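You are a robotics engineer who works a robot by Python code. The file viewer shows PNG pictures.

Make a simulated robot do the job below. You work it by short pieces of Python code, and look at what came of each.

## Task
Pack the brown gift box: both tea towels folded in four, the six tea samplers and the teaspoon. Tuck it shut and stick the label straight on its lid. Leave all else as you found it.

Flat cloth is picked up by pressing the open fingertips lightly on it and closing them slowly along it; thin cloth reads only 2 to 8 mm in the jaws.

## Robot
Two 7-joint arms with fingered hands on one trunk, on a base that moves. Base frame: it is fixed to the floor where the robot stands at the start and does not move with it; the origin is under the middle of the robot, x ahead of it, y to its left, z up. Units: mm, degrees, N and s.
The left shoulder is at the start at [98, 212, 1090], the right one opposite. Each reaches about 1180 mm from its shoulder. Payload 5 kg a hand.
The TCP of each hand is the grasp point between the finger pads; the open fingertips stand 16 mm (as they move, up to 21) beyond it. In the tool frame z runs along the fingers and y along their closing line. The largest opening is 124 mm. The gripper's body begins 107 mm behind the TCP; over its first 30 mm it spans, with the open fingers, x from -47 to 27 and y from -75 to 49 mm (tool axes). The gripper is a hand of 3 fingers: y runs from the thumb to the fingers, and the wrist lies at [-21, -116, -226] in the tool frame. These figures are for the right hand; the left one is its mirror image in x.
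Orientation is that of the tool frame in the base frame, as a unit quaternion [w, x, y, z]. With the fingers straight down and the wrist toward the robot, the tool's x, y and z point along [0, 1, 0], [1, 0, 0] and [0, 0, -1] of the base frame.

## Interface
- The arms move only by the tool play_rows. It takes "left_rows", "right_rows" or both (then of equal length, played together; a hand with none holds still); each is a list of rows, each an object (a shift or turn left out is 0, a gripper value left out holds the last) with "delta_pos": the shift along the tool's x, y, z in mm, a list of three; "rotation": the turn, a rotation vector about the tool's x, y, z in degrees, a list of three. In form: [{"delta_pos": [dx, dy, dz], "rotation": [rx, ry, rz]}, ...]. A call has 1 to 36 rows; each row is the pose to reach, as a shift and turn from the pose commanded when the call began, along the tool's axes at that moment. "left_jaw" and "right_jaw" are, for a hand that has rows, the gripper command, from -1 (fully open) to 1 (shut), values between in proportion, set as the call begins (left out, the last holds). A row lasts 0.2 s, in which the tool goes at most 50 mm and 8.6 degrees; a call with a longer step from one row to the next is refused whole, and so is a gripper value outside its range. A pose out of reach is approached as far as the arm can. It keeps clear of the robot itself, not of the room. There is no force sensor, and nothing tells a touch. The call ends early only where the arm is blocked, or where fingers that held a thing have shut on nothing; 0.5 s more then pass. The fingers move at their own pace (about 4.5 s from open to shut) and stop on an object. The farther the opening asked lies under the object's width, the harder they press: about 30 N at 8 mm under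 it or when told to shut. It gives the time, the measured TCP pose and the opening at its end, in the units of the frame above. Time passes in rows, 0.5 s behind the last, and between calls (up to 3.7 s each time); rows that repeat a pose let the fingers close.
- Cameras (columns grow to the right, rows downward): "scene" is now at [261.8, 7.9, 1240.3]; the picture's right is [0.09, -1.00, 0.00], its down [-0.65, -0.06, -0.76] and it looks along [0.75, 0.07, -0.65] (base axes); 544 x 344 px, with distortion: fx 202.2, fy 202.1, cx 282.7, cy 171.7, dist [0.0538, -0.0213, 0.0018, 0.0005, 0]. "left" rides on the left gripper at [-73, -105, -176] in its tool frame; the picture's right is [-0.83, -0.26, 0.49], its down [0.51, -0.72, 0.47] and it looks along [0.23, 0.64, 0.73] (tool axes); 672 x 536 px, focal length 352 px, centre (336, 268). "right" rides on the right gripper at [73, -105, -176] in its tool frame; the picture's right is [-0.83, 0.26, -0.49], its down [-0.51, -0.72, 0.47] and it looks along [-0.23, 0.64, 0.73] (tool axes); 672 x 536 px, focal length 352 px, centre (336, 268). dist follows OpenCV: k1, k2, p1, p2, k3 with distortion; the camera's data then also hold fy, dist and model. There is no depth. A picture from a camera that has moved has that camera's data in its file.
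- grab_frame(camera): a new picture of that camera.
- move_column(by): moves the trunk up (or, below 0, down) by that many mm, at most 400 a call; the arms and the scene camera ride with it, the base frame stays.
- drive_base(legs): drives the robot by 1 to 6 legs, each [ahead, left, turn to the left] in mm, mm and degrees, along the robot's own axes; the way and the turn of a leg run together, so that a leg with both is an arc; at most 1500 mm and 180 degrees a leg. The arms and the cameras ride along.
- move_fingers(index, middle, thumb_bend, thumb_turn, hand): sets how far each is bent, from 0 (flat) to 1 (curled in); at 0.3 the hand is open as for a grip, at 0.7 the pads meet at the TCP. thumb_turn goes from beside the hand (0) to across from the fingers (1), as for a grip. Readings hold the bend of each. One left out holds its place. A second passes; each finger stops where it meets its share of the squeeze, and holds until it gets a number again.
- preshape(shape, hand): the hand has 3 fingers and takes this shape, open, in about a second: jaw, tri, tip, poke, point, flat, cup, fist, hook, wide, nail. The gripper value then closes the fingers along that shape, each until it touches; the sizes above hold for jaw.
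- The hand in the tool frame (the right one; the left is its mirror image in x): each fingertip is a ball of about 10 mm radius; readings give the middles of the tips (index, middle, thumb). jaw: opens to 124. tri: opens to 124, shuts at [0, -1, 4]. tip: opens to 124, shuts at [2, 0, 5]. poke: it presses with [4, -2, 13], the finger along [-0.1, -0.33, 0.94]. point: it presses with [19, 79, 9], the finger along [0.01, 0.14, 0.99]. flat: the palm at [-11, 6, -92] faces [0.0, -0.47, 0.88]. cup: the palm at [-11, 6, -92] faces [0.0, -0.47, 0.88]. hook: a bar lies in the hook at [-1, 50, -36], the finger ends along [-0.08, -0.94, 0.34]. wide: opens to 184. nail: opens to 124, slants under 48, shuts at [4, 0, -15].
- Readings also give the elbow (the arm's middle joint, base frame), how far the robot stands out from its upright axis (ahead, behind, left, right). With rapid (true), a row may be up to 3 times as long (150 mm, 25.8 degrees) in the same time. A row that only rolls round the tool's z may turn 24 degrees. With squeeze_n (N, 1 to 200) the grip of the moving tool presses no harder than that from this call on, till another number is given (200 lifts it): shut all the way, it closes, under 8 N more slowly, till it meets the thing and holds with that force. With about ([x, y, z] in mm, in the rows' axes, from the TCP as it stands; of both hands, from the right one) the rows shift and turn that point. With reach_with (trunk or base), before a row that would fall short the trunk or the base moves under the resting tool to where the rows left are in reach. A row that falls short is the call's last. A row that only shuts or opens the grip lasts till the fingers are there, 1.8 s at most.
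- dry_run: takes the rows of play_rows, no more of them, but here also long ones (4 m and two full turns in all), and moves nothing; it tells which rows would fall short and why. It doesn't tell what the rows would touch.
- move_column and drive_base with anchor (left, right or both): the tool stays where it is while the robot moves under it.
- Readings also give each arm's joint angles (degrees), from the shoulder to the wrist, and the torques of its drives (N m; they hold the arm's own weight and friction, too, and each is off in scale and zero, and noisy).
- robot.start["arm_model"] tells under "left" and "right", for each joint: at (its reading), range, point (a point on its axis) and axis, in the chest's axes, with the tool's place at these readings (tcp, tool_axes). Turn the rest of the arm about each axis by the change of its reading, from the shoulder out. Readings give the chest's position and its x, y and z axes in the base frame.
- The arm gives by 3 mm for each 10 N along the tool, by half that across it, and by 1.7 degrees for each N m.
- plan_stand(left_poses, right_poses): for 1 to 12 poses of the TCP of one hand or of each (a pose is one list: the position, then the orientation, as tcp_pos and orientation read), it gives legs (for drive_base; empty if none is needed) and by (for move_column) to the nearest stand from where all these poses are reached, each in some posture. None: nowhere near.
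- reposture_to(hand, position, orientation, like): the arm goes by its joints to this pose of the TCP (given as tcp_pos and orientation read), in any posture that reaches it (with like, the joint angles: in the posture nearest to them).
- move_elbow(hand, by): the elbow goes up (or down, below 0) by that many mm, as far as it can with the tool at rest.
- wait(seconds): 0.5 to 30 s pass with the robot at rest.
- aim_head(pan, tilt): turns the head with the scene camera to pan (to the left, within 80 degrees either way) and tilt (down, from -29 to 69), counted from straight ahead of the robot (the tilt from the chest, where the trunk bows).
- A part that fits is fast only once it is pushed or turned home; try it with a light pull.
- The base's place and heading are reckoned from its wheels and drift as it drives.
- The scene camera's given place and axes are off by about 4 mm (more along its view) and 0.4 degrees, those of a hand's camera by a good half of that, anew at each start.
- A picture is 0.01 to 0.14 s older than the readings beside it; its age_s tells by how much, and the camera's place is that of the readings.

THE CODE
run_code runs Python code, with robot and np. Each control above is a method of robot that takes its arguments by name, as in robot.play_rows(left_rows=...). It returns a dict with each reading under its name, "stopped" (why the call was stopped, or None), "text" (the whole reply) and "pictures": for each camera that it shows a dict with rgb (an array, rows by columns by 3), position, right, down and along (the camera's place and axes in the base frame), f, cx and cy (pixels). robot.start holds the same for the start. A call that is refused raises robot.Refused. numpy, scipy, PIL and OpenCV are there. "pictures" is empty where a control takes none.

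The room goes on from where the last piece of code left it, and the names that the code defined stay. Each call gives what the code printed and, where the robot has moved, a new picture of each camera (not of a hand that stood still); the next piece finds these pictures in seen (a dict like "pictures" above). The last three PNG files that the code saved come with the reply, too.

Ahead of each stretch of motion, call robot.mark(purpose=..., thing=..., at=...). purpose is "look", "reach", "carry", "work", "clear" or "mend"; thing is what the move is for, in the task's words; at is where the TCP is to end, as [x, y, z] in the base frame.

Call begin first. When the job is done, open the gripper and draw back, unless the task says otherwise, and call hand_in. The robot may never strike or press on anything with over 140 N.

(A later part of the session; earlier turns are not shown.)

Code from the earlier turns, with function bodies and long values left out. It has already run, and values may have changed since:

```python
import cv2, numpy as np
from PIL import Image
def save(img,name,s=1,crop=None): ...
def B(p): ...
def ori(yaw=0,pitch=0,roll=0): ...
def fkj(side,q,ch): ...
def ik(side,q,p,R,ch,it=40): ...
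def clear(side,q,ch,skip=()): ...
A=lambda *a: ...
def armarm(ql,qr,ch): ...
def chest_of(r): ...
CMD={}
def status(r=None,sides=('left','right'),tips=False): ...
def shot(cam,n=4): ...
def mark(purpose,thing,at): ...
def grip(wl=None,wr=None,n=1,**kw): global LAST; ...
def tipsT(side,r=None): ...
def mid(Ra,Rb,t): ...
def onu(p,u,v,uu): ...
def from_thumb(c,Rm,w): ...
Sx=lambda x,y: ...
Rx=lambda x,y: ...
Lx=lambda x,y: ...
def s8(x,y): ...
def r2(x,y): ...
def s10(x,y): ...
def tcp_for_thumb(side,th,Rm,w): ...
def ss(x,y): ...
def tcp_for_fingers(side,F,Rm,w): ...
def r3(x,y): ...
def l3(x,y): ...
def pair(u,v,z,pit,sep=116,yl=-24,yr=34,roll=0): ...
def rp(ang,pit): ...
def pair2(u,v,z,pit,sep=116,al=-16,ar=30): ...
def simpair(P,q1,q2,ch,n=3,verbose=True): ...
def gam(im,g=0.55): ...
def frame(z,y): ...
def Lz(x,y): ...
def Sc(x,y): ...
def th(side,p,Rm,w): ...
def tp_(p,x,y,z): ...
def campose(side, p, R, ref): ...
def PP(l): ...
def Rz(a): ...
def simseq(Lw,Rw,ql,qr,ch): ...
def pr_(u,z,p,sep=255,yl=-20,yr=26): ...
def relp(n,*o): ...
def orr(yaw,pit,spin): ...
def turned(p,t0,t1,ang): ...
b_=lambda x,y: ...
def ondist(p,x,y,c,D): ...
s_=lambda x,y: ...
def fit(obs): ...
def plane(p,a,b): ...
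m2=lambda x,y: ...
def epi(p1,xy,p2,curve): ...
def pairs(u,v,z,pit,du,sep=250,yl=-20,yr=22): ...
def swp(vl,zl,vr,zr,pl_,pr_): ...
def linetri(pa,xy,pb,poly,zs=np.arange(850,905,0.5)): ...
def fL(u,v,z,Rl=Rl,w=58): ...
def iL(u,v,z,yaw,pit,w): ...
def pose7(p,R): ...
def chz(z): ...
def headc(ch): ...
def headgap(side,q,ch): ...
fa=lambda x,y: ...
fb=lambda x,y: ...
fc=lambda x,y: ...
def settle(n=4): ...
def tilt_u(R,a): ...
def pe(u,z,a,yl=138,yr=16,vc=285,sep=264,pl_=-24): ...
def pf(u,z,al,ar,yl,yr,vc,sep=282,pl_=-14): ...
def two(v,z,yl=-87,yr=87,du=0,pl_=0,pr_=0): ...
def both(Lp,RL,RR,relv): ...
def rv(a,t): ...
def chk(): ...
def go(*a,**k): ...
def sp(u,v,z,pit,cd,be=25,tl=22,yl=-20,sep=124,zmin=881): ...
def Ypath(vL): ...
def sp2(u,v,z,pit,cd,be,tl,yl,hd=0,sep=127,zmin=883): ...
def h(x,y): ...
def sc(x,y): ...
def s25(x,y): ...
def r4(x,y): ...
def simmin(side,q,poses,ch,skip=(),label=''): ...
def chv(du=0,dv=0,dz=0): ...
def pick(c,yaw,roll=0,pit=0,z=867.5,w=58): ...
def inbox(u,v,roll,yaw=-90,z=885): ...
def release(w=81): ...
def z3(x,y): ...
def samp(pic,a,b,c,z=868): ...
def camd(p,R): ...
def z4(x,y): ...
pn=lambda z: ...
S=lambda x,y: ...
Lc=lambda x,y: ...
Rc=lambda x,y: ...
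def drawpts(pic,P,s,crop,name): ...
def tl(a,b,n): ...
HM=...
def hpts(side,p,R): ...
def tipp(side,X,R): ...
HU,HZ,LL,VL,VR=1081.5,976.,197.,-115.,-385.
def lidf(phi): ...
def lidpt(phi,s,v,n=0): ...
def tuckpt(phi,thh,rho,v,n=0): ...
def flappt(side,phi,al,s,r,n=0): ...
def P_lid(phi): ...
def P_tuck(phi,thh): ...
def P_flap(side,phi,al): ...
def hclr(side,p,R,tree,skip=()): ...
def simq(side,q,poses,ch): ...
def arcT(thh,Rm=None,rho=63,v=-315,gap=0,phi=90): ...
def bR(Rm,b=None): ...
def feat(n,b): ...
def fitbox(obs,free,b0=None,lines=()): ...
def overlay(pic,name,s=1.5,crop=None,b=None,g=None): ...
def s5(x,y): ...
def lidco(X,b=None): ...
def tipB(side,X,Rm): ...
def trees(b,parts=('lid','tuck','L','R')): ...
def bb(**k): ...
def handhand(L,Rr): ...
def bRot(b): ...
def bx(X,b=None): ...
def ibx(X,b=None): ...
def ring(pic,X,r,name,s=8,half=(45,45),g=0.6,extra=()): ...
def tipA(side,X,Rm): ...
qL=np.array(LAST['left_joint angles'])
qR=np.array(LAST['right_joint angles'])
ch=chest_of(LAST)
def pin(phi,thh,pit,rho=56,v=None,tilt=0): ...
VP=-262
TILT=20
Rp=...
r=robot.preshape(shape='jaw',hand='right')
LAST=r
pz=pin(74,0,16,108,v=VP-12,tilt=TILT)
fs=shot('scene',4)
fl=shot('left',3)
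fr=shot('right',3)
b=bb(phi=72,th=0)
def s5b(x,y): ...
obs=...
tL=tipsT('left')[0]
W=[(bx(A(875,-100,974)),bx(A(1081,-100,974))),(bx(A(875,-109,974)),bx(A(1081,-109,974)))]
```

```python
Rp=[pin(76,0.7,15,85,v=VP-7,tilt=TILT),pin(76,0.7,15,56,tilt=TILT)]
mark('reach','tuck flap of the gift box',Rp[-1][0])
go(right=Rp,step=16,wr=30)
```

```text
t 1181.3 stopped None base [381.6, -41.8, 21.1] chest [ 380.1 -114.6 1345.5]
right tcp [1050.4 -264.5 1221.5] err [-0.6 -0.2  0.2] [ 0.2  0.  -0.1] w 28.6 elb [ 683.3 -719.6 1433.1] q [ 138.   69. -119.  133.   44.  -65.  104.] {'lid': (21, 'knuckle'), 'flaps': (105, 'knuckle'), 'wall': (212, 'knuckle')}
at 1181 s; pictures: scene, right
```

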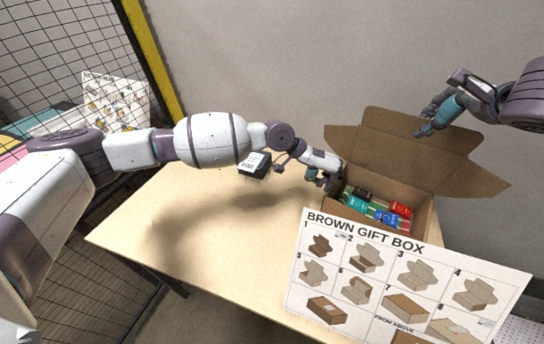

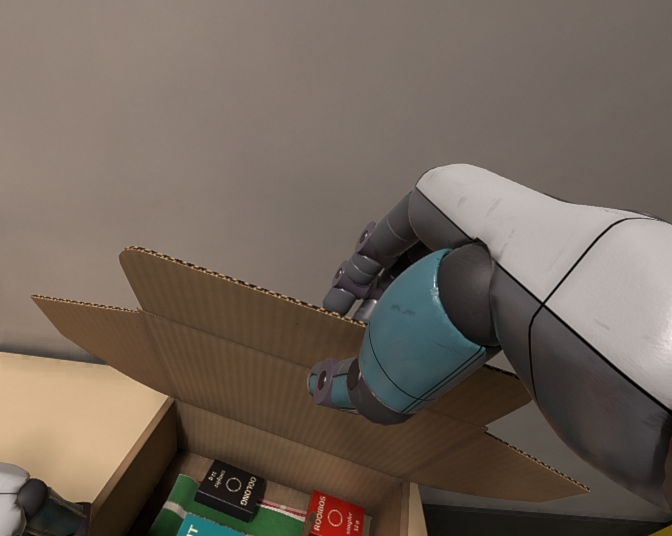

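```python
grip(wr=0)
status(LAST,['right'],tips=True)
Rp=[pin(77,5,32,tilt=TILT),pin(80,14,46,tilt=TILT),pin(83,26,52,tilt=TILT),pin(86,38,56,tilt=TILT)]
mark('work','tuck flap of the gift box',Rp[-1][0])
go(right=Rp,step=5,deg=5)
fs=shot('scene',4); fl=shot('left',3); fr=shot('right',3)
status(LAST,tips=True)
b=bb(phi=86,th=36)
overlay(fs,'s.png',5,(290,40,544,240),b,g=0.7); overlay(fl,'l.png',b=b,g=0.7); overlay(fr,'r.png',b=b,g=0.7)
```

```text
t 1182.8 None
right cmd [1051.1 -264.3 1221.3] err [-0.1 -0.2 -0.3] [ 0.2  0.  -0.1] w 0.0 [[8.4, 8.6, 4.4], [-14.7, 9.1, 3.9], [0.3, -10.0, 2.8]] [24.43, -11.57, 17.03, -3.38, -1.37, -0.26, 0.07]
t 1182.8 stopped None base [381.6, -41.8, 21.1] chest [ 380.3 -114.5 1345.5]
right tcp [1051.  -264.5 1221. ] err [-0.1 -0.2 -0.3] [ 0.2  0.  -0.1] w 0.0 elb [ 683.3 -719.6 1433.1] q [ 138.   69. -119.  133.   44.  -65.  104.] {'lid': (20, 'knuckle'), 'flaps': (104, 'knuckle'), 'wall': (212, 'knuckle')}
   tips [[8.4, 8.6, 4.4], [-14.7, 9.1, 3.9], [0.3, -10.0, 2.8]] bend [0.7, 0.7, 0.7, 1.0] tau [24.43, -11.57, 17.03, -3.38, -1.37, -0.26, 0.07]
t 1185.3 stopped None base [381.6, -41.8, 21.0] chest [ 380.4 -114.  1345. ]
right tcp [1060.3 -266.  1215.6] err [-1.1  0.8  1.5] [0.4 0.6 0. ] w 0.0 elb [ 706.9 -714.4 1369.9] q [ 120.   68. -123.  139.  -19.  -80.  119.] {'lid': (44, 'knuckle'), 'sign': (72, 'fore'), 'flaps': (100, 'knuckle')}
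t 1185.3 stopped None base [381.6, -41.8, 21.0] chest [ 380.4 -114.  1345. ]
left tcp [974.2 -80.1 986.2] err [-0.3 -0.3  4.9] [-0.3 -0.1 -0. ] w 0.0 elb [ 680.5  436.1 1208.7] q [ 86.  40. -85. 106.  96. -39. -30.] {'flaps': (63, 'knuckle'), 'lid': (68, 'knuckle'), 'bleft': (69, 'knuckle')}
   tips [[-5.7, -8.0, 0.0], [13.7, -3.9, -56.3], [-7.8, -4.0, -50.7]] bend [0.74, 0.93, 1.0, 1.0] tau [28.71, 4.36, 12.12, 2.5, -0.36, -0.91, -0.27]
right tcp [1060.3 -266.  1215.6] err [-1.1  0.8  1.5] [0.4 0.6 0. ] w 0.0 elb [ 706.9 -714.4 1369.9] q [ 120.   68. -123.  139.  -19.  -80.  119.] {'lid': (44, 'knuckle'), 'sign': (72, 'fore'), 'flaps': (100, 'knuckle')}
   tips [[7.9, 10.1, 5.9], [-15.4, 7.6, 4.4], [1.7, -8.4, 1.5]] bend [0.69, 0.71, 0.7, 1.0] tau [22.53, -3.06, 13.39, -1.05, -0.88, -1.52, -0.2]
at 1185 s; pictures: scene, right, s.png, l.png, r.png
```

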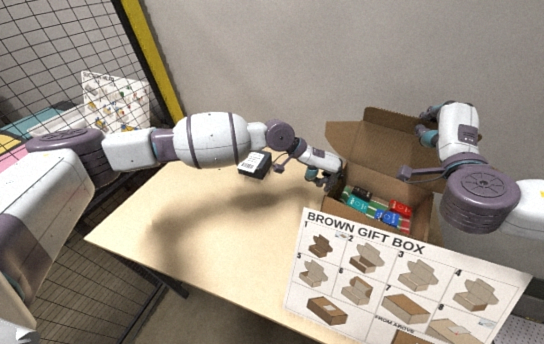

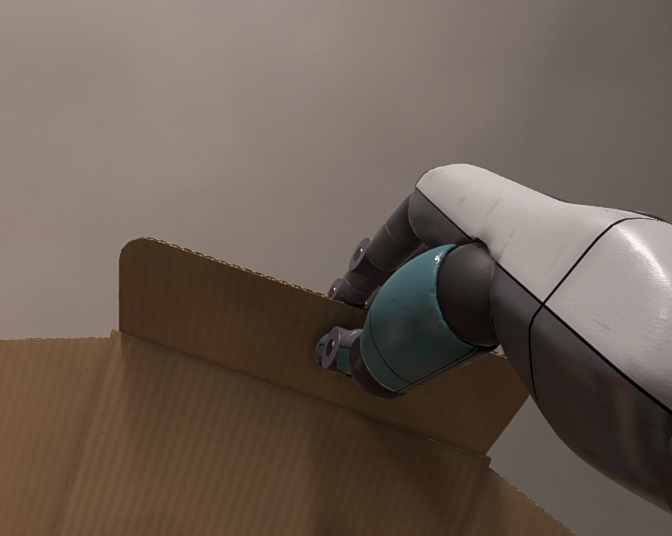

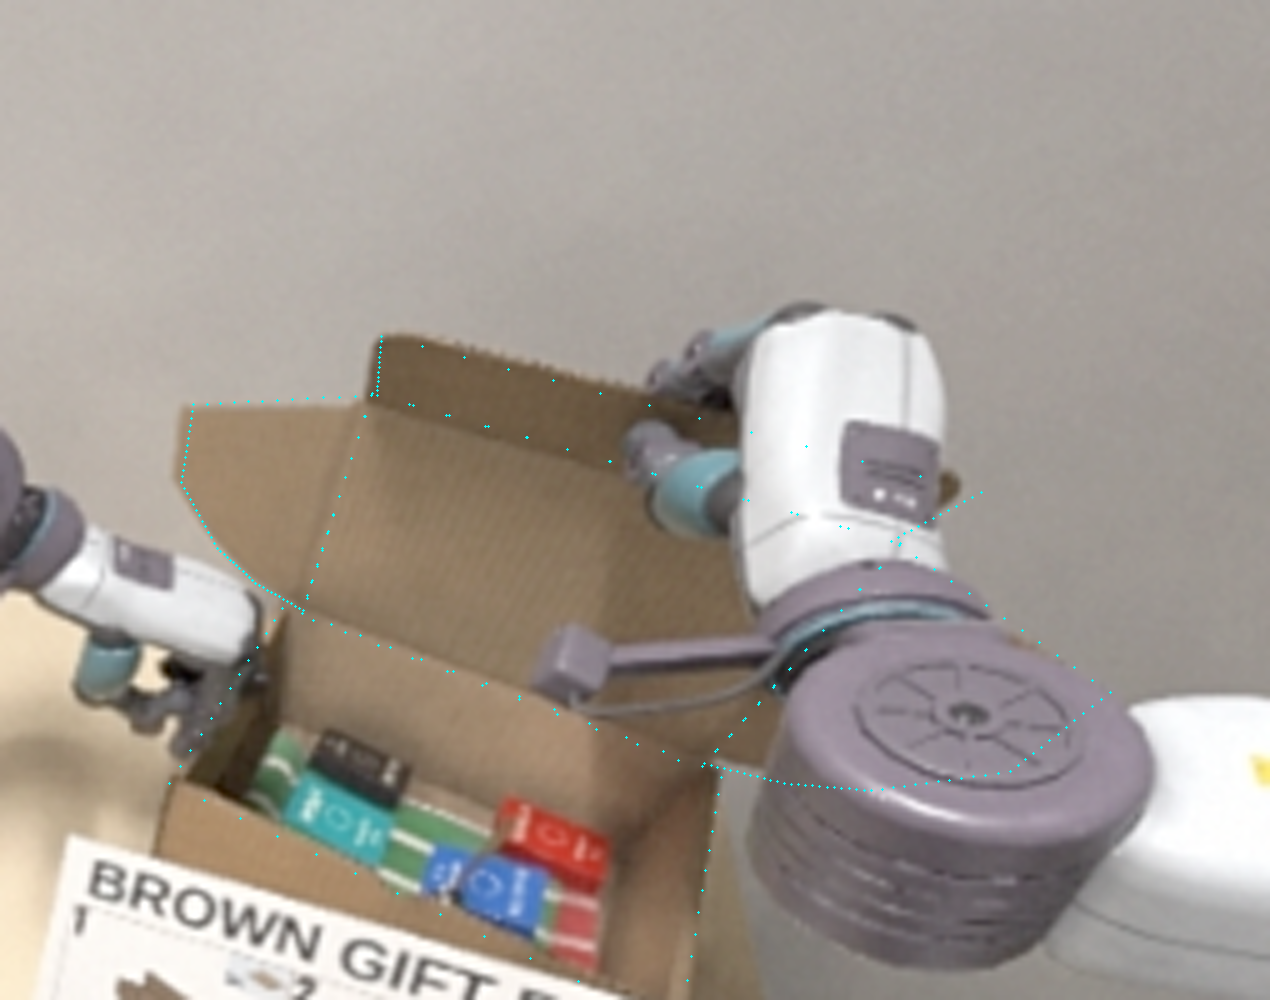

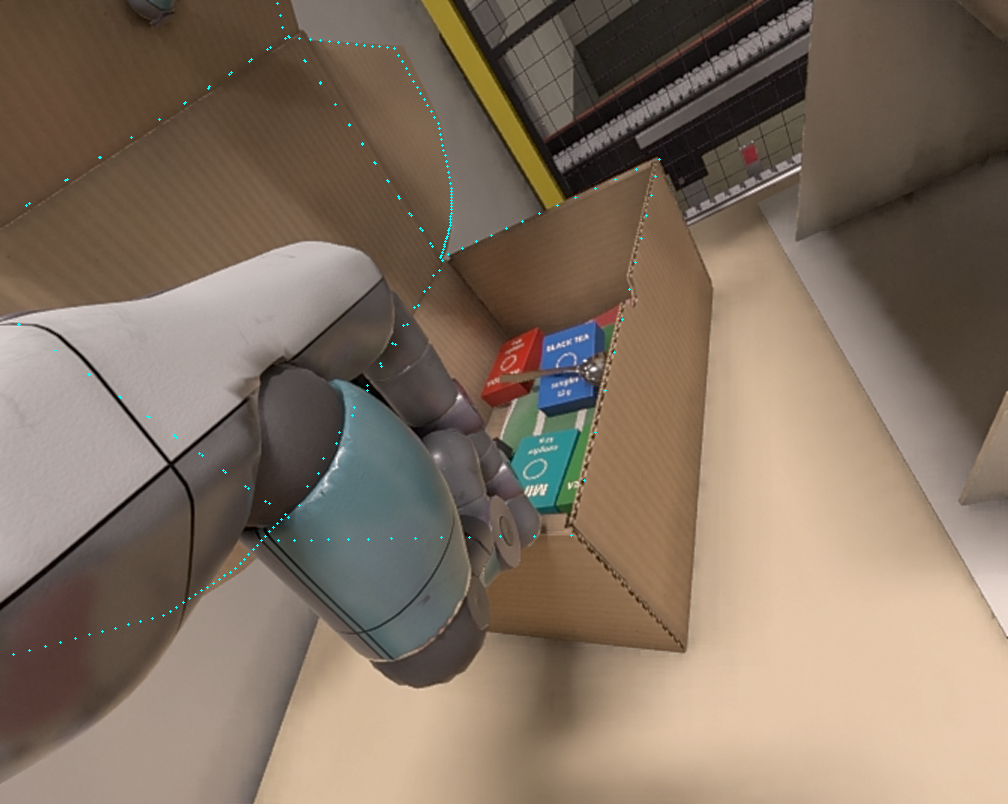

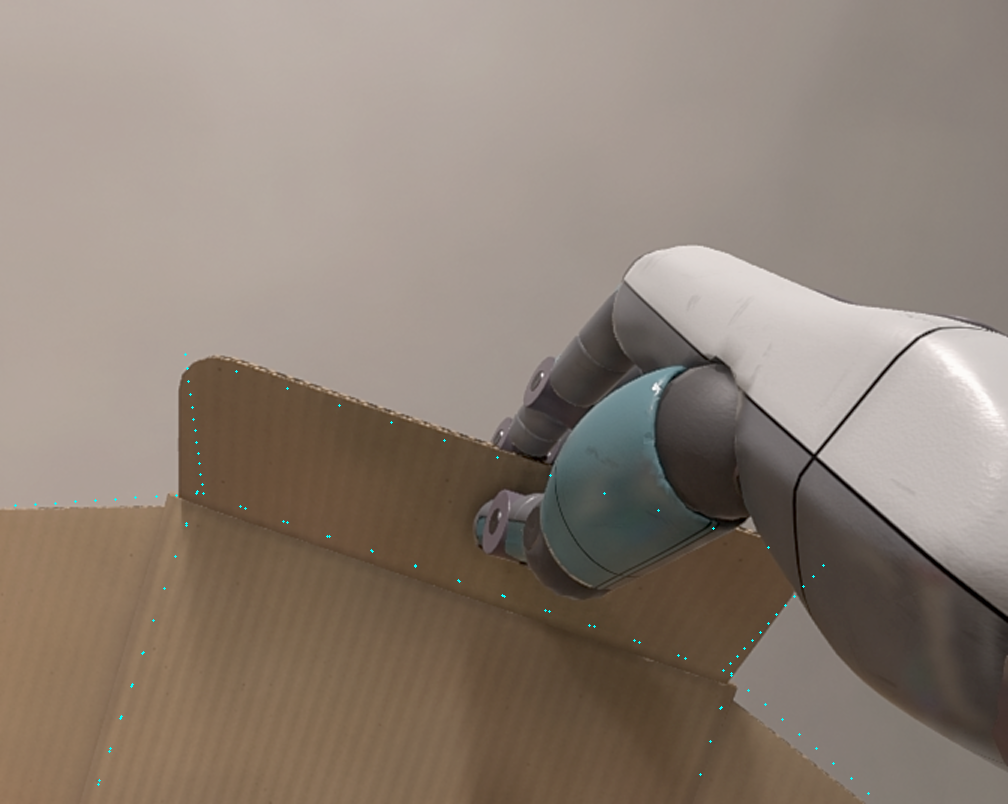

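```python
qL=np.array(LAST['left_joint angles']); qR=np.array(LAST['right_joint angles']); ch=chest_of(LAST)
path=[pin(94,55,57,tilt=TILT),pin(103,74,58,tilt=TILT),pin(109,90,59,tilt=TILT),pin(114,104,61,tilt=TILT)]
q=qR
for pz in path:
    q,e=ik('right',q,*pz,ch); print(np.round(pz[0]),np.round(q),np.round(fkj('right',q,ch)[2][[3,6]]).tolist(),clear('right',q,ch,('lid','flaps')),armarm(qL,q,ch))
b=bb(phi=114,th=104); print([np.round(feat(n,b)) for n in ('CL','L1','CR','R1')])
```

```text
[1082. -272. 1208.] [ 119.   68. -123.  136.  -22.  -78.  121.] [[710.0, -711.0, 1368.0], [886.0, -308.0, 1227.0]] {'sign': (65, 'fore'), 'bfront': (203, 'fore'), 'bright': (215, 'fore')} (170, 'knuckle', 'cam')
[1107. -278. 1195.] [ 117.   67. -124.  132.  -24.  -77.  123.] [[717.0, -706.0, 1364.0], [910.0, -314.0, 1212.0]] {'sign': (63, 'fore'), 'bfront': (183, 'fore'), 'bright': (194, 'fore')} (152, 'knuckle', 'cam')
[1122. -282. 1180.] [ 116.   66. -124.  129.  -27.  -76.  125.] [[724.0, -701.0, 1359.0], [925.0, -318.0, 1194.0]] {'sign': (58, 'fore'), 'bfront': (164, 'fore'), 'bright': (175, 'fore')} (137, 'knuckle', 'cam')
[1135. -285. 1166.] [ 114.   64. -125.  126.  -31.  -77.  127.] [[733.0, -695.0, 1353.0], [938.0, -321.0, 1173.0]] {'sign': (48, 'fore'), 'bfront': (141, 'fore'), 'bright': (152, 'fore')} (122, 'knuckle', 'cam')
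[array([1224., -155., 1156.]), array([1233.,  -40., 1113.]), array([1160., -418., 1156.]), array([1113., -524., 1113.])]
at 1185 s; pictures: none, as the robot has not moved
```

```python
path=[pin(94,55,57,tilt=TILT),pin(103,74,58,tilt=TILT),pin(109,90,60,tilt=TILT),pin(113,103,63,tilt=TILT)]
mark('work','tuck flap of the gift box',path[-1][0])
go(right=path,step=11,deg=5)
fs=shot('scene',4); fl=shot('left',3); fr=shot('right',3)
status(LAST,tips=True)
b=bb(phi=113,th=102)
overlay(fs,'s.png',5,(290,40,544,240),b,g=0.7); overlay(fl,'l.png',b=b,g=0.7); overlay(fr,'r.png',b=b,g=0.7)
```

```text
t 1187.8 stopped None base [381.7, -41.8, 21.1] chest [ 380.  -113.1 1344.7]
right tcp [1131.8 -281.9 1173.8] err [-0.6  2.4  6.7] [ 0.1 -1.   0.1] w 0.0 elb [ 730.5 -697.7 1337.9] q [ 110.   65. -121.  126.  -34.  -77.  126.] {'lid': (-22, 'knuckle'), 'flaps': (18, 'thumb'), 'sign': (39, 'fore')}
t 1187.8 stopped None base [381.7, -41.8, 21.1] chest [ 380.  -113.1 1344.7]
left tcp [974.  -79.4 986.1] err [-0.4  0.5  4.8] [-0.4 -0.3 -0. ] w 0.0 elb [ 680.5  436.1 1208.7] q [ 86.  40. -85. 106.  96. -39. -30.] {'flaps': (64, 'knuckle'), 'lid': (68, 'knuckle'), 'bleft': (69, 'knuckle')}
   tips [[-5.6, -7.7, -0.5], [13.7, -3.9, -56.3], [-7.8, -4.0, -50.7]] bend [0.74, 0.93, 1.0, 1.0] tau [29.58, 5.21, 12.43, 2.66, -0.41, -0.98, -0.24]
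right tcp [1131.8 -281.9 1173.8] err [-0.6  2.4  6.7] [ 0.1 -1.   0.1] w 0.0 elb [ 730.5 -697.7 1337.9] q [ 110.   65. -121.  126.  -34.  -77.  126.] {'lid': (-22, 'knuckle'), 'flaps': (18, 'thumb'), 'sign': (39, 'fore')}
   tips [[7.4, 7.0, 5.6], [-14.8, 9.7, 3.4], [0.5, -8.5, 3.2]] bend [0.7, 0.7, 0.71, 1.0] tau [20.11, 2.05, 9.44, -0.21, 1.24, -1.0, -0.1]
at 1188 s; pictures: scene, right, s.png, l.png, r.png
```

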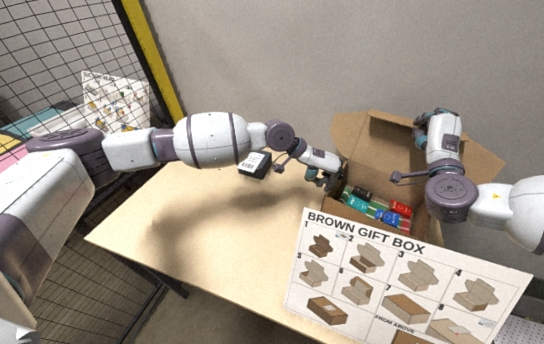

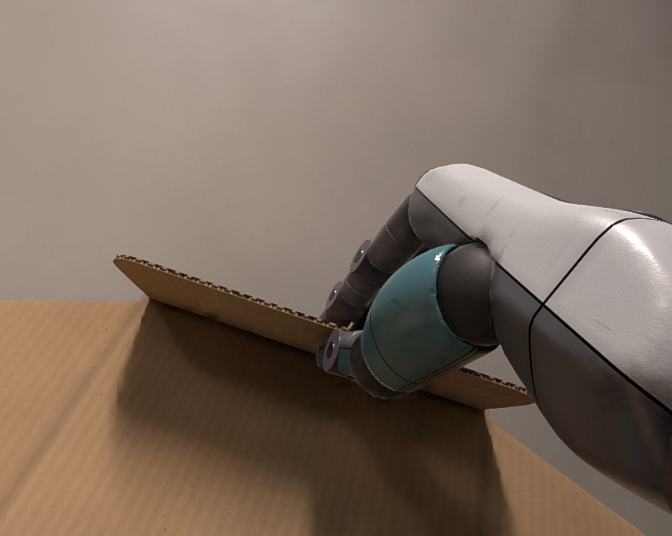

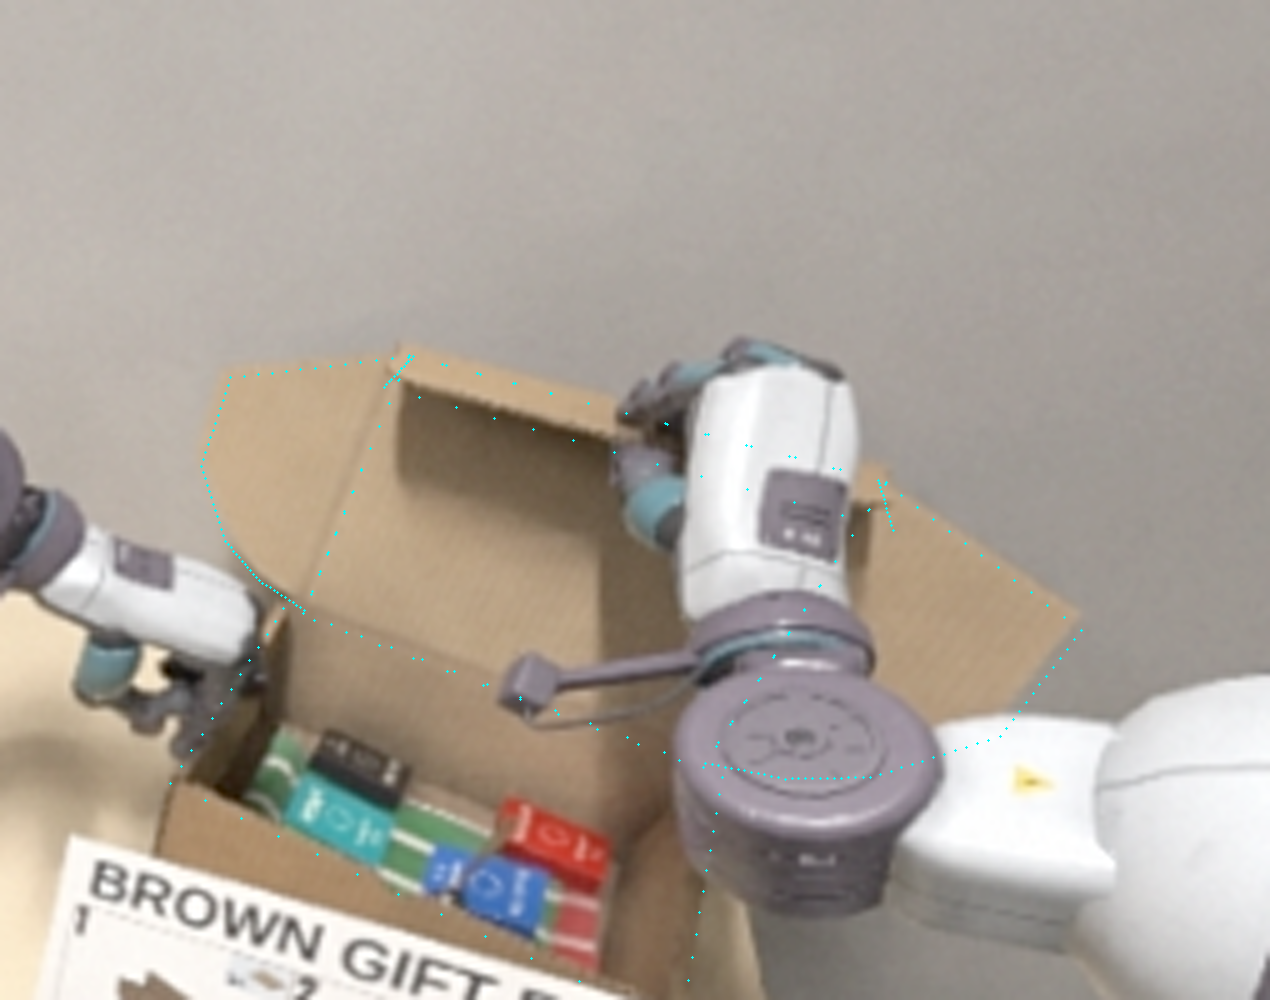

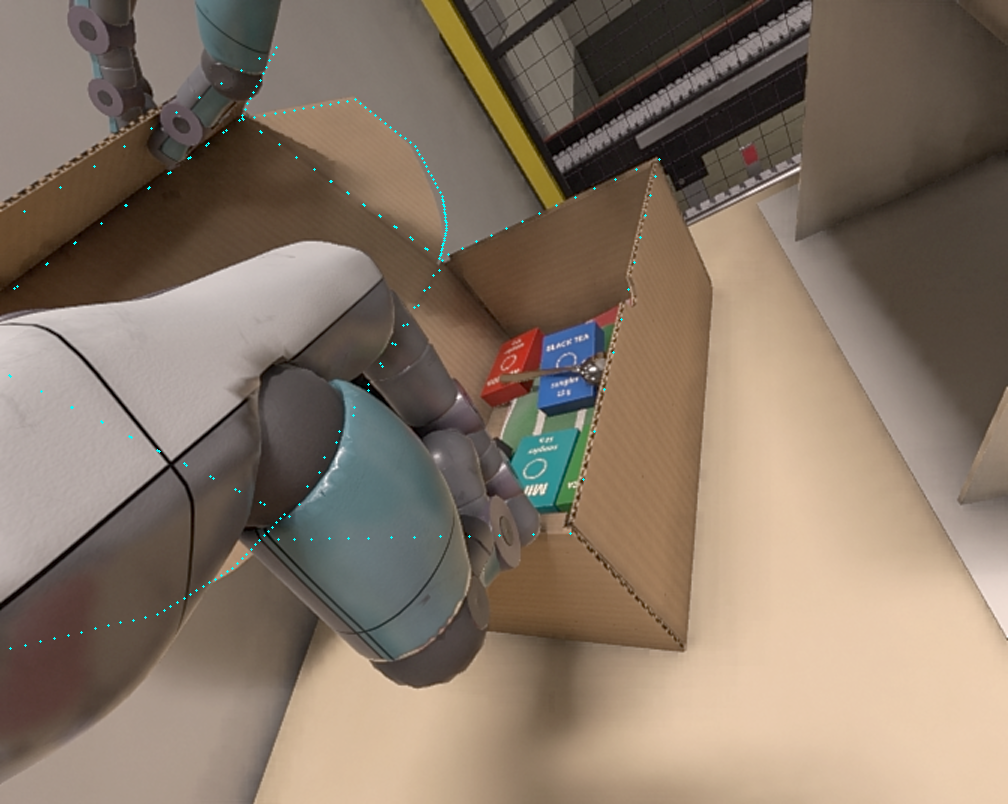

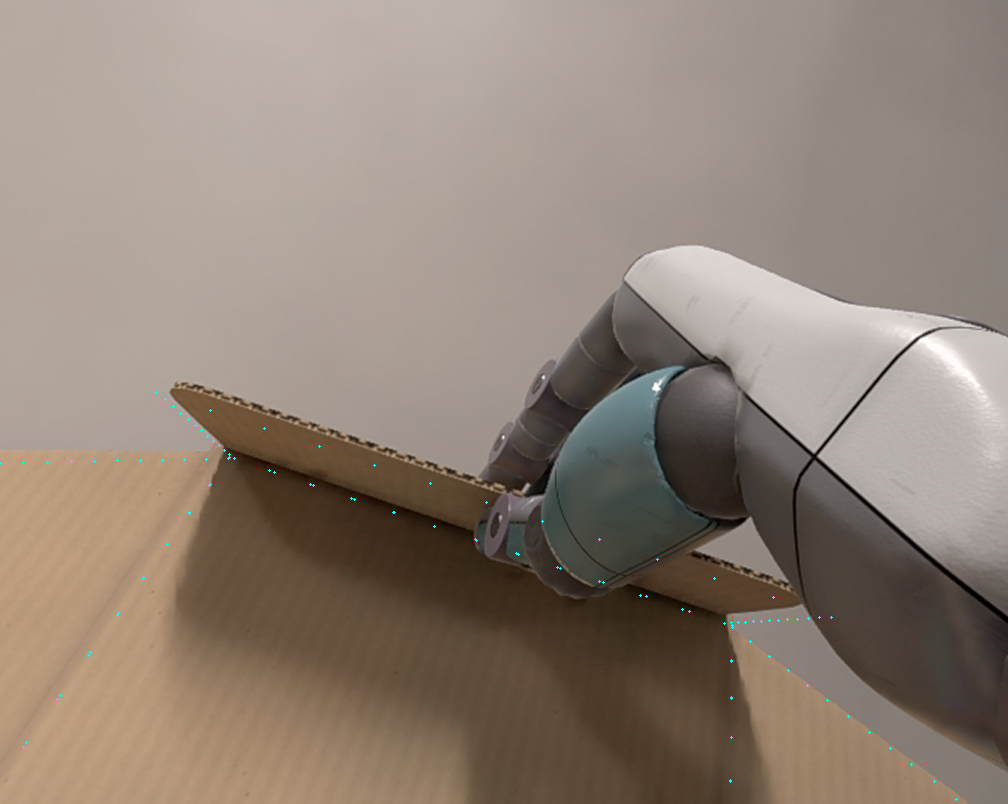

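```python
fs_t=fs; fl_t=fl; fr_t=fr
path=[pin(107,90,61,tilt=TILT),pin(100,79,58,tilt=TILT),pin(93,70,55,rho=58,tilt=TILT)]
mark('clear','tuck flap of the gift box',path[-1][0])
go(right=path,step=11,deg=5,wr=56)
fs=shot('scene',4); fl=shot('left',3); fr=shot('right',3)
status(LAST,tips=True)
b=bb(phi=93,th=70)
overlay(fs,'s.png',5,(290,40,544,240),b,g=0.7); overlay(fl,'l.png',b=b,g=0.7); overlay(fr,'r.png',b=b,g=0.7)
```

```text
t 1189.8 stopped None base [381.6, -41.8, 21.1] chest [ 380.9 -114.4 1344.6]
right tcp [1069.4 -269.1 1195.5] err [ 0.1 -0.3  0.1] [0.1 0.2 0.2] w 55.0 elb [ 706.6 -715.1 1351.9] q [ 114.   69. -119.  137.  -21.  -78.  119.] {'lid': (30, 'knuckle'), 'sign': (58, 'fore'), 'flaps': (78, 'knuckle')}
t 1189.8 stopped None base [381.6, -41.8, 21.1] chest [ 380.9 -114.4 1344.6]
left tcp [974.3 -80.1 986. ] err [-0.1 -0.2  4.7] [-0.3 -0.1 -0. ] w 0.0 elb [ 680.5  436.1 1210. ] q [ 86.  40. -85. 106.  96. -39. -30.] {'flaps': (63, 'knuckle'), 'lid': (67, 'knuckle'), 'bleft': (69, 'knuckle')}
   tips [[-5.2, -8.1, 0.3], [13.7, -3.9, -56.3], [-7.8, -4.0, -50.7]] bend [0.74, 0.93, 1.0, 1.0] tau [29.96, 4.95, 12.45, 2.87, -0.53, -0.66, -0.18]
right tcp [1069.4 -269.1 1195.5] err [ 0.1 -0.3  0.1] [0.1 0.2 0.2] w 55.0 elb [ 706.6 -715.1 1351.9] q [ 114.   69. -119.  137.  -21.  -78.  119.] {'lid': (30, 'knuckle'), 'sign': (58, 'fore'), 'flaps': (78, 'knuckle')}
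   tips [[7.9, 36.9, 5.5], [-15.1, 36.9, 4.9], [-0.2, -38.5, 3.1]] bend [0.53, 0.52, 0.52, 1.0] tau [24.07, -2.86, 14.68, 1.92, -1.47, -1.27, 0.16]
at 1190 s; pictures: scene, right, s.png, l.png, r.png
```

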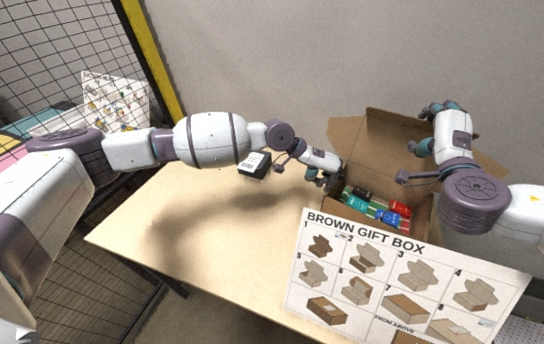

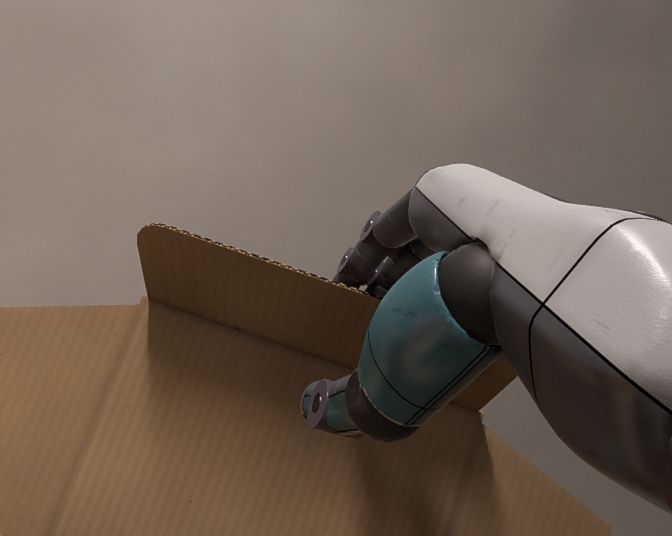

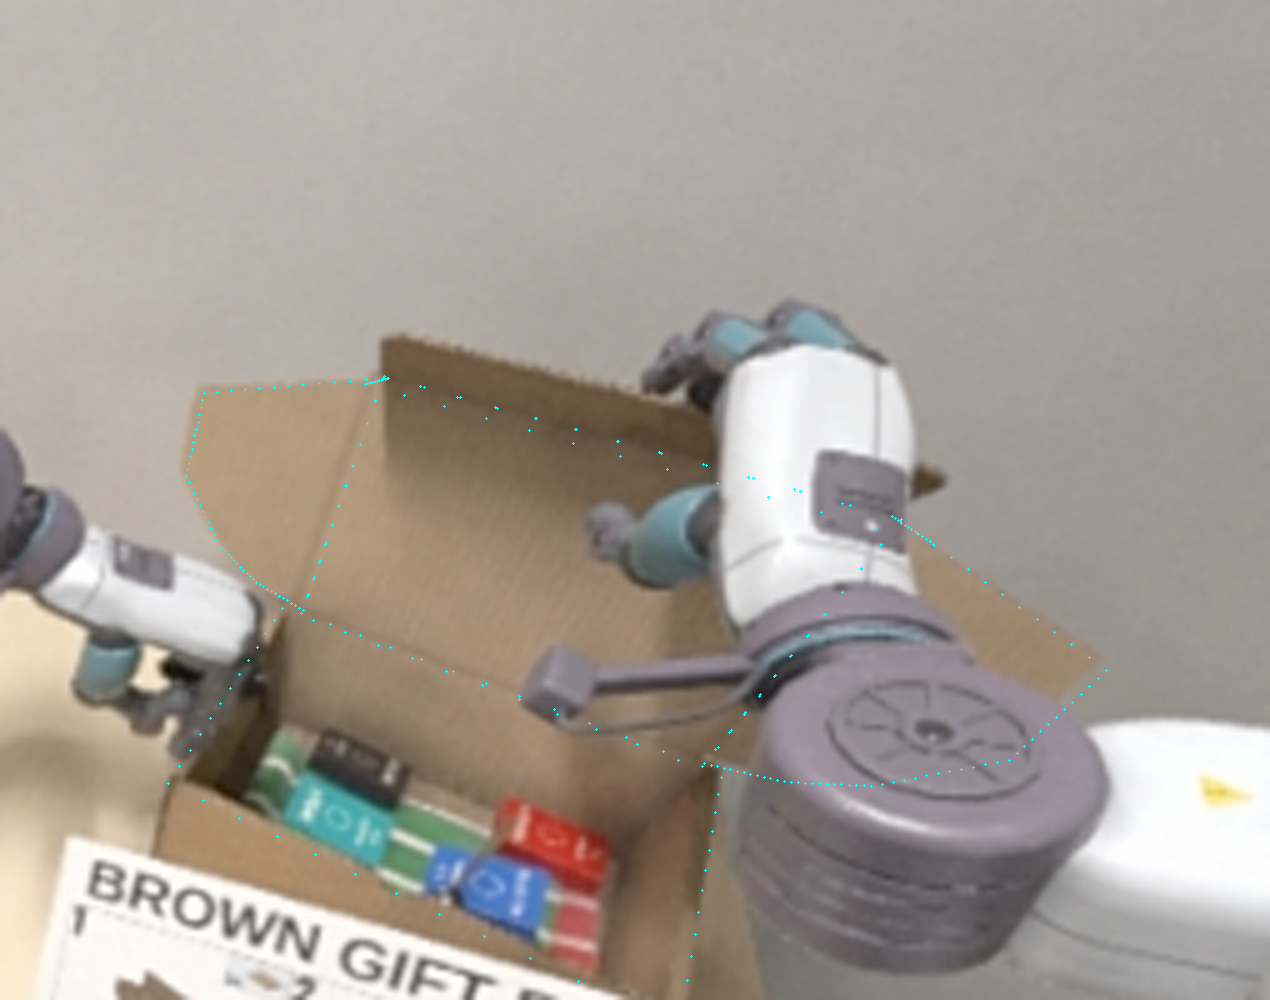

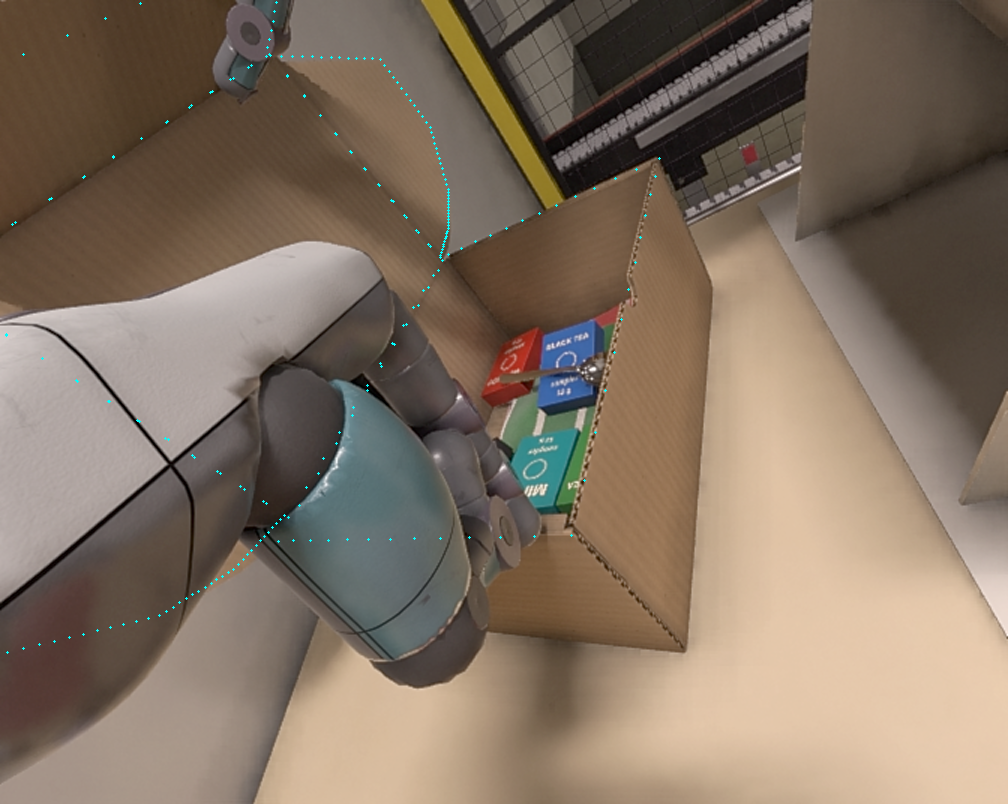

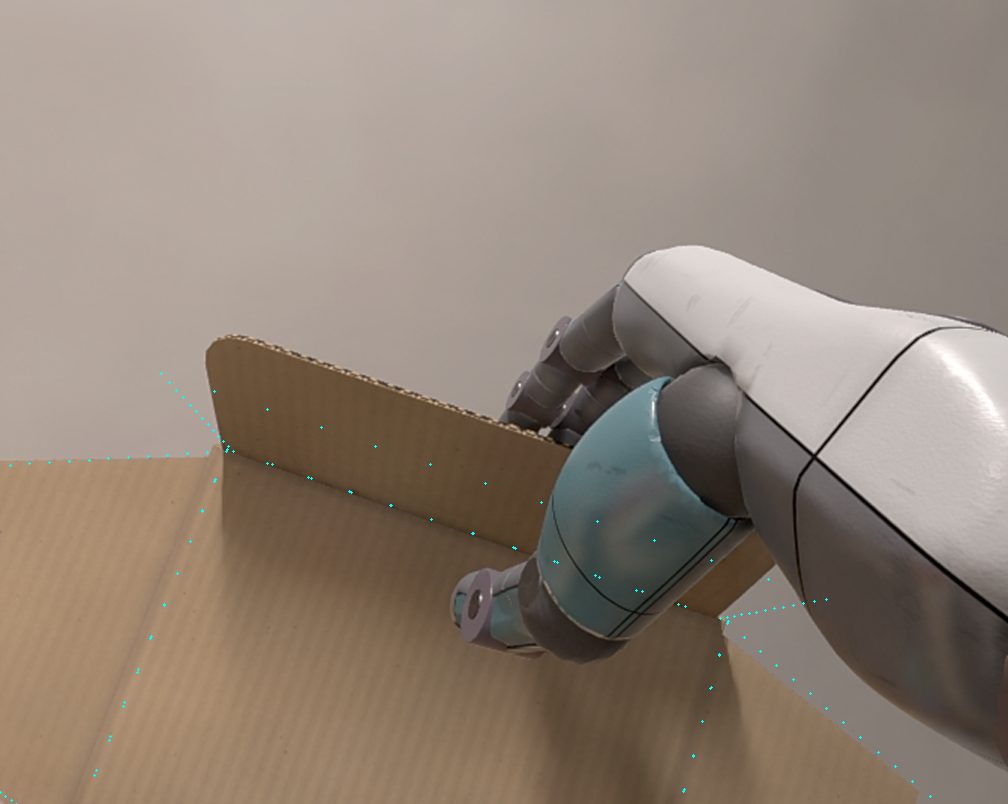

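```python
obs=[(fl,'FLt',*h(573,532)),(fl,'FLb',*h(685,652)),(fl,'FRt',*h(657,158)),(fl,'FRb',*h(713,290)),(fl,'CR',*h(283,54)),(fl,'R1',*h(383,58)),
     (fr,'CL',*h(214,447)),(fr,'CR',*h(724,620)),(fr,'R1',*h(917,790)),
     (fs,'FLt',*s5b(172,778)),(fs,'R1',*s5b(1100,660)),(fs,'L1',*s5b(196,386))]
BOX=fitbox(obs,['du','dv','yaw','phi','th','aR','aL'],b0=bb(phi=93,th=48),lines=[(fs,'TL','TR',*s5b(450,346)),(fs,'TL','TR',*s5b(600,384)),(fr,'TL','TR',*h(300,360)),(fr,'TL','TR',*h(500,422))])
def tuckco(X,b=None):
    b=b or BOX; Y=ibx(X,b)-lidpt(b['phi'],LL,0); e,nn=lidf(b['phi']-b['th']); return A(Y@e,Y[1],Y@nn)
for t in tipsT('right'): print(np.round(tuckco(t),1))
obs=[(fl_t,'FLt',*h(573,532)),(fl_t,'FLb',*h(685,652)),(fl_t,'FRt',*h(657,158)),(fl_t,'CR',*h(247,115)),(fl_t,'R1',*h(357,98)),
     (fr_t,'CL',*h(218,442)),(fr_t,'CR',*h(732,614)),
     (fs_t,'FLt',*s5b(172,778)),(fs_t,'R1',*s5b(1082,615)),(fs_t,'L1',*s5b(228,368))]
fitbox(obs,['du','dv','yaw','phi','th'],b0=bb(phi=113,th=98),lines=[(fs_t,'TL','TR',*s5b(450,395)),(fs_t,'TL','TR',*s5b(580,428)),(fr_t,'TL','TR',*h(300,422)),(fr_t,'TL','TR',*h(480,482)),(fl_t,'TL','TR',*h(60,175))])
overlay(fr,'r.png',g=0.7); save(gam(fs['rgb'],0.7) if False else fs['rgb'],'s.png',12,(390,85,480,160))
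```

```text
{'du': 37.3, 'dv': 8.0, 'yaw': -13.4, 'phi': 90.7, 'th': 45.0, 'aL': -4.6, 'aR': -2.8, 'dz': 0.0, 'pit': 0.0, 'rol': 0.0}
[('lFLt', 1.6), ('lFLb', 2.5), ('lFRt', 1.5), ('lFRb', 1.0), ('lCR', 8.2), ('lR1', 6.4), ('rCL', 0.6), ('rCR', 2.4), ('rR1', 2.0), ('sFLt', 4.5), ('sR1', 3.2), ('sL1', 5.5)] [ 1.9  1.9 -4.5 -2.7]
[  53.  -254.6   19.1]
[  45.8 -276.5   20.4]
[  38.8 -262.8  -55. ]
{'du': 37.9, 'dv': 7.6, 'yaw': -13.4, 'phi': 110.4, 'th': 96.8, 'aL': -4.6, 'aR': -2.8, 'dz': 0.0, 'pit': 0.0, 'rol': 0.0}
[('lFLt', 2.0), ('lFLb', 1.9), ('lFRt', 2.1), ('lCR', 5.1), ('lR1', 5.8), ('rCL', 2.9), ('rCR', 2.4), ('sFLt', 3.4), ('sR1', 6.4), ('sL1', 6.2)] [ 2.7  4.  -1.2 -1.3 -3.8]
at 1190 s; pictures: r.png, s.png
```

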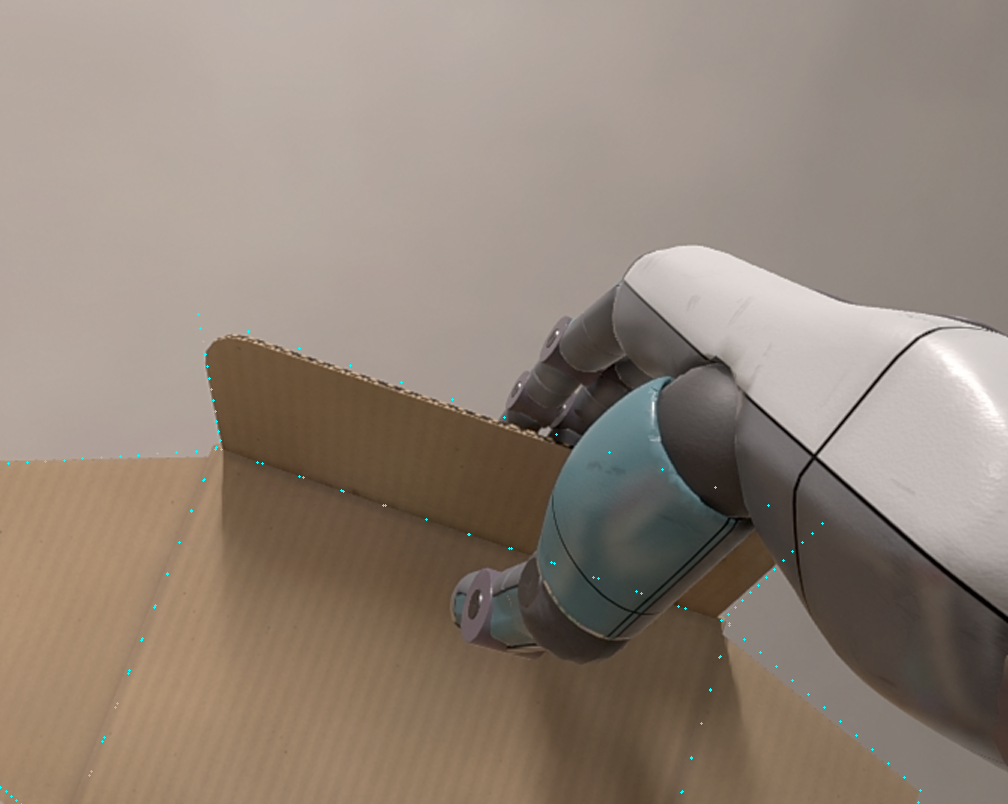

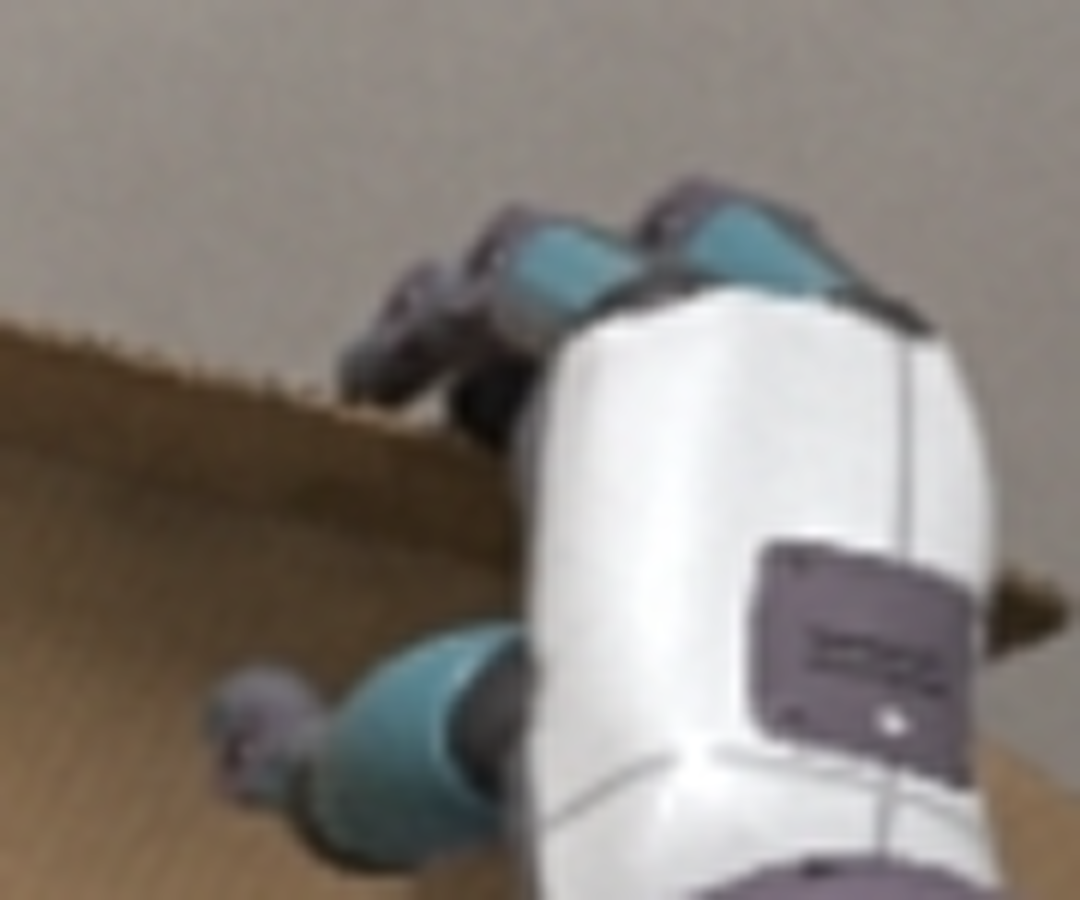

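```python
BOX.update(phi=92,th=47,aL=0,aR=0)
VR=-382.; VL=-114.
HMJ=[((-8,9,5),10,'tip'),((-8.5,14,-8),10.5,'d0'),((-9,20,-20),11,'dip'),((-11,31,-48),12,'pip'),((-11,36,-75),12,'p1'),((-12,40,-100),13,'mcp'),
     ((15,9,5),10,'mtip'),((17,20,-20),11,'mdip'),((19,31,-48),12,'mpip'),((22,40,-100),13,'mmcp'),
     ((0,-10,3),10,'ttip'),((-2,-24,-20),12,'tip_'),((-2,-37,-40),13,'t1'),((-2,-50,-60),16,'tmcp'),((0,-48,-100),22,'tb')]+HM[-6:]
HMP_=[((-5,-3,2),10,'tip')]+HM[1:]
SHAPE={'left':'poke','right':'jaw'}
def hmod(side,w=0):
    M=HMJ if SHAPE[side]=='jaw' else HMP_
    P=np.array([x[0] for x in M],float)
    if w and SHAPE[side]=='jaw':
        f=np.clip((P[:,2]+105)/105,0,1); P[:,1]+=np.sign(P[:,1])*f*w/2
    return P*[1 if side=='left' else -1,1,1],np.array([x[1] for x in M],float),[x[2] for x in M]
def hpts(side,p,R,w=0): return p+hmod(side,w)[0]@R.T
def hclr(side,p,R,tree,skip=(),w=0):
    P,Rr,N=hmod(side,w); d=tree.query(p+P@R.T)[0]-Rr-2
    for i,n in enumerate(N):
        if n in skip: d[i]=999
    i=d.argmin(); return round(d[i]),N[i]
def handhand(L,Rr):
    a,ra,na=hmod('left'); c,rc,nc=hmod('right'); a=L[0]+a@L[1].T; c=Rr[0]+c@Rr[1].T
    d=np.linalg.norm(a[:,None]-c[None],axis=2)-ra[:,None]-rc[None]
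    i,j=np.unravel_index(d.argmin(),d.shape); return round(d[i,j]),na[i],nc[j]
def tipM(side,X,Rm): return (bx(X)-Rm@hmod(side)[0][0],Rm)
qL=np.array(LAST['left_joint angles']); qR=np.array(LAST['right_joint angles']); ch=chest_of(LAST)
for yaw,pit,rol in [(90,45,0),(75,45,-10),(75,45,0),(70,40,-15),(90,35,0),(60,45,-25),(80,55,-10)]:
    Rm=bR(ori(yaw,pit,rol)); out=[]
    for al,r in ((0,100),(25,98),(50,94),(75,90),(98,88)):
        b=bb(aR=al,phi=88); pz=tipM('right',flappt('right',88,al,85,r,12),Rm)
        out.append(hclr('right',*pz,trees(b,('lid','tuck','R','box')),('tip','d0')))
    q,m6,tr,em=simq('right',qR,[pin(92,47,45,100,v=-370,tilt=25),tipM('right',(1090,-545,1150),mid(bR(ori(0,45,25)),Rm,0.7)),tipM('right',flappt('right',92,0,85,100,22),Rm)],ch)
    print((yaw,pit,rol),out,np.round(q),m6,tr,em,np.round(fkj('right',q,ch)[2][[3,6]]).tolist())
```

```text
(90, 45, 0) [(-1, 'dip'), (3, 'dip'), (7, 'dip'), (6, 'mtip'), (-3, 'mtip')] [ 124.   71. -145.   73.   21.   72.   58.] 4 524 0 [[680.0, -732.0, 1367.0], [1069.0, -696.0, 1127.0]]
(75, 45, -10) [(-9, 'pip'), (-5, 'pip'), (1, 'dip'), (5, 'dip'), (6, 'mtip')] [ 134.   87. -146.   93.   21.   41.   50.] 4 483 0 [[567.0, -781.0, 1335.0], [989.0, -670.0, 1129.0]]
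(75, 45, 0) [(-5, 'pip'), (1, 'dip'), (5, 'dip'), (7, 'dip'), (3, 'mtip')] [ 131.   81. -146.   86.   21.   53.   58.] 5 467 0 [[609.0, -767.0, 1353.0], [1019.0, -684.0, 1127.0]]
(70, 40, -15) [(-8, 'dip'), (-12, 'pip'), (-7, 'pip'), (1, 'dip'), (4, 'dip')] [ 134.   93. -139.  102.   11.   25.   54.] 3 385 0 [[527.0, -790.0, 1316.0], [965.0, -646.0, 1145.0]]
(90, 35, 0) [(-3, 'pip'), (1, 'dip'), (3, 'dip'), (4, 'dip'), (-3, 'mtip')] [ 94.  78. -97.  77. -10.  65.  79.] 5 426 0 [[638.0, -754.0, 1309.0], [1073.0, -681.0, 1160.0]]
(60, 45, -25) [(-11, 'dip'), (-10, 'dip'), (-8, 'dip'), (-5, 'pip'), (2, 'dip')] [ 131.   97. -140.  113.  -95.  -17.  155.] 0 486 0 [[494.0, -795.0, 1300.0], [916.0, -602.0, 1124.0]]
(80, 55, -10) [(-8, 'dip'), (-2, 'dip'), (4, 'dip'), (9, 'dip'), (4, 'mtip')] [ 124.   81. -144.   86.   36.   58.   40.] 7 656 0 [[608.0, -767.0, 1341.0], [1001.0, -686.0, 1093.0]]
at 1190 s; pictures: none, as the robot has not moved
```

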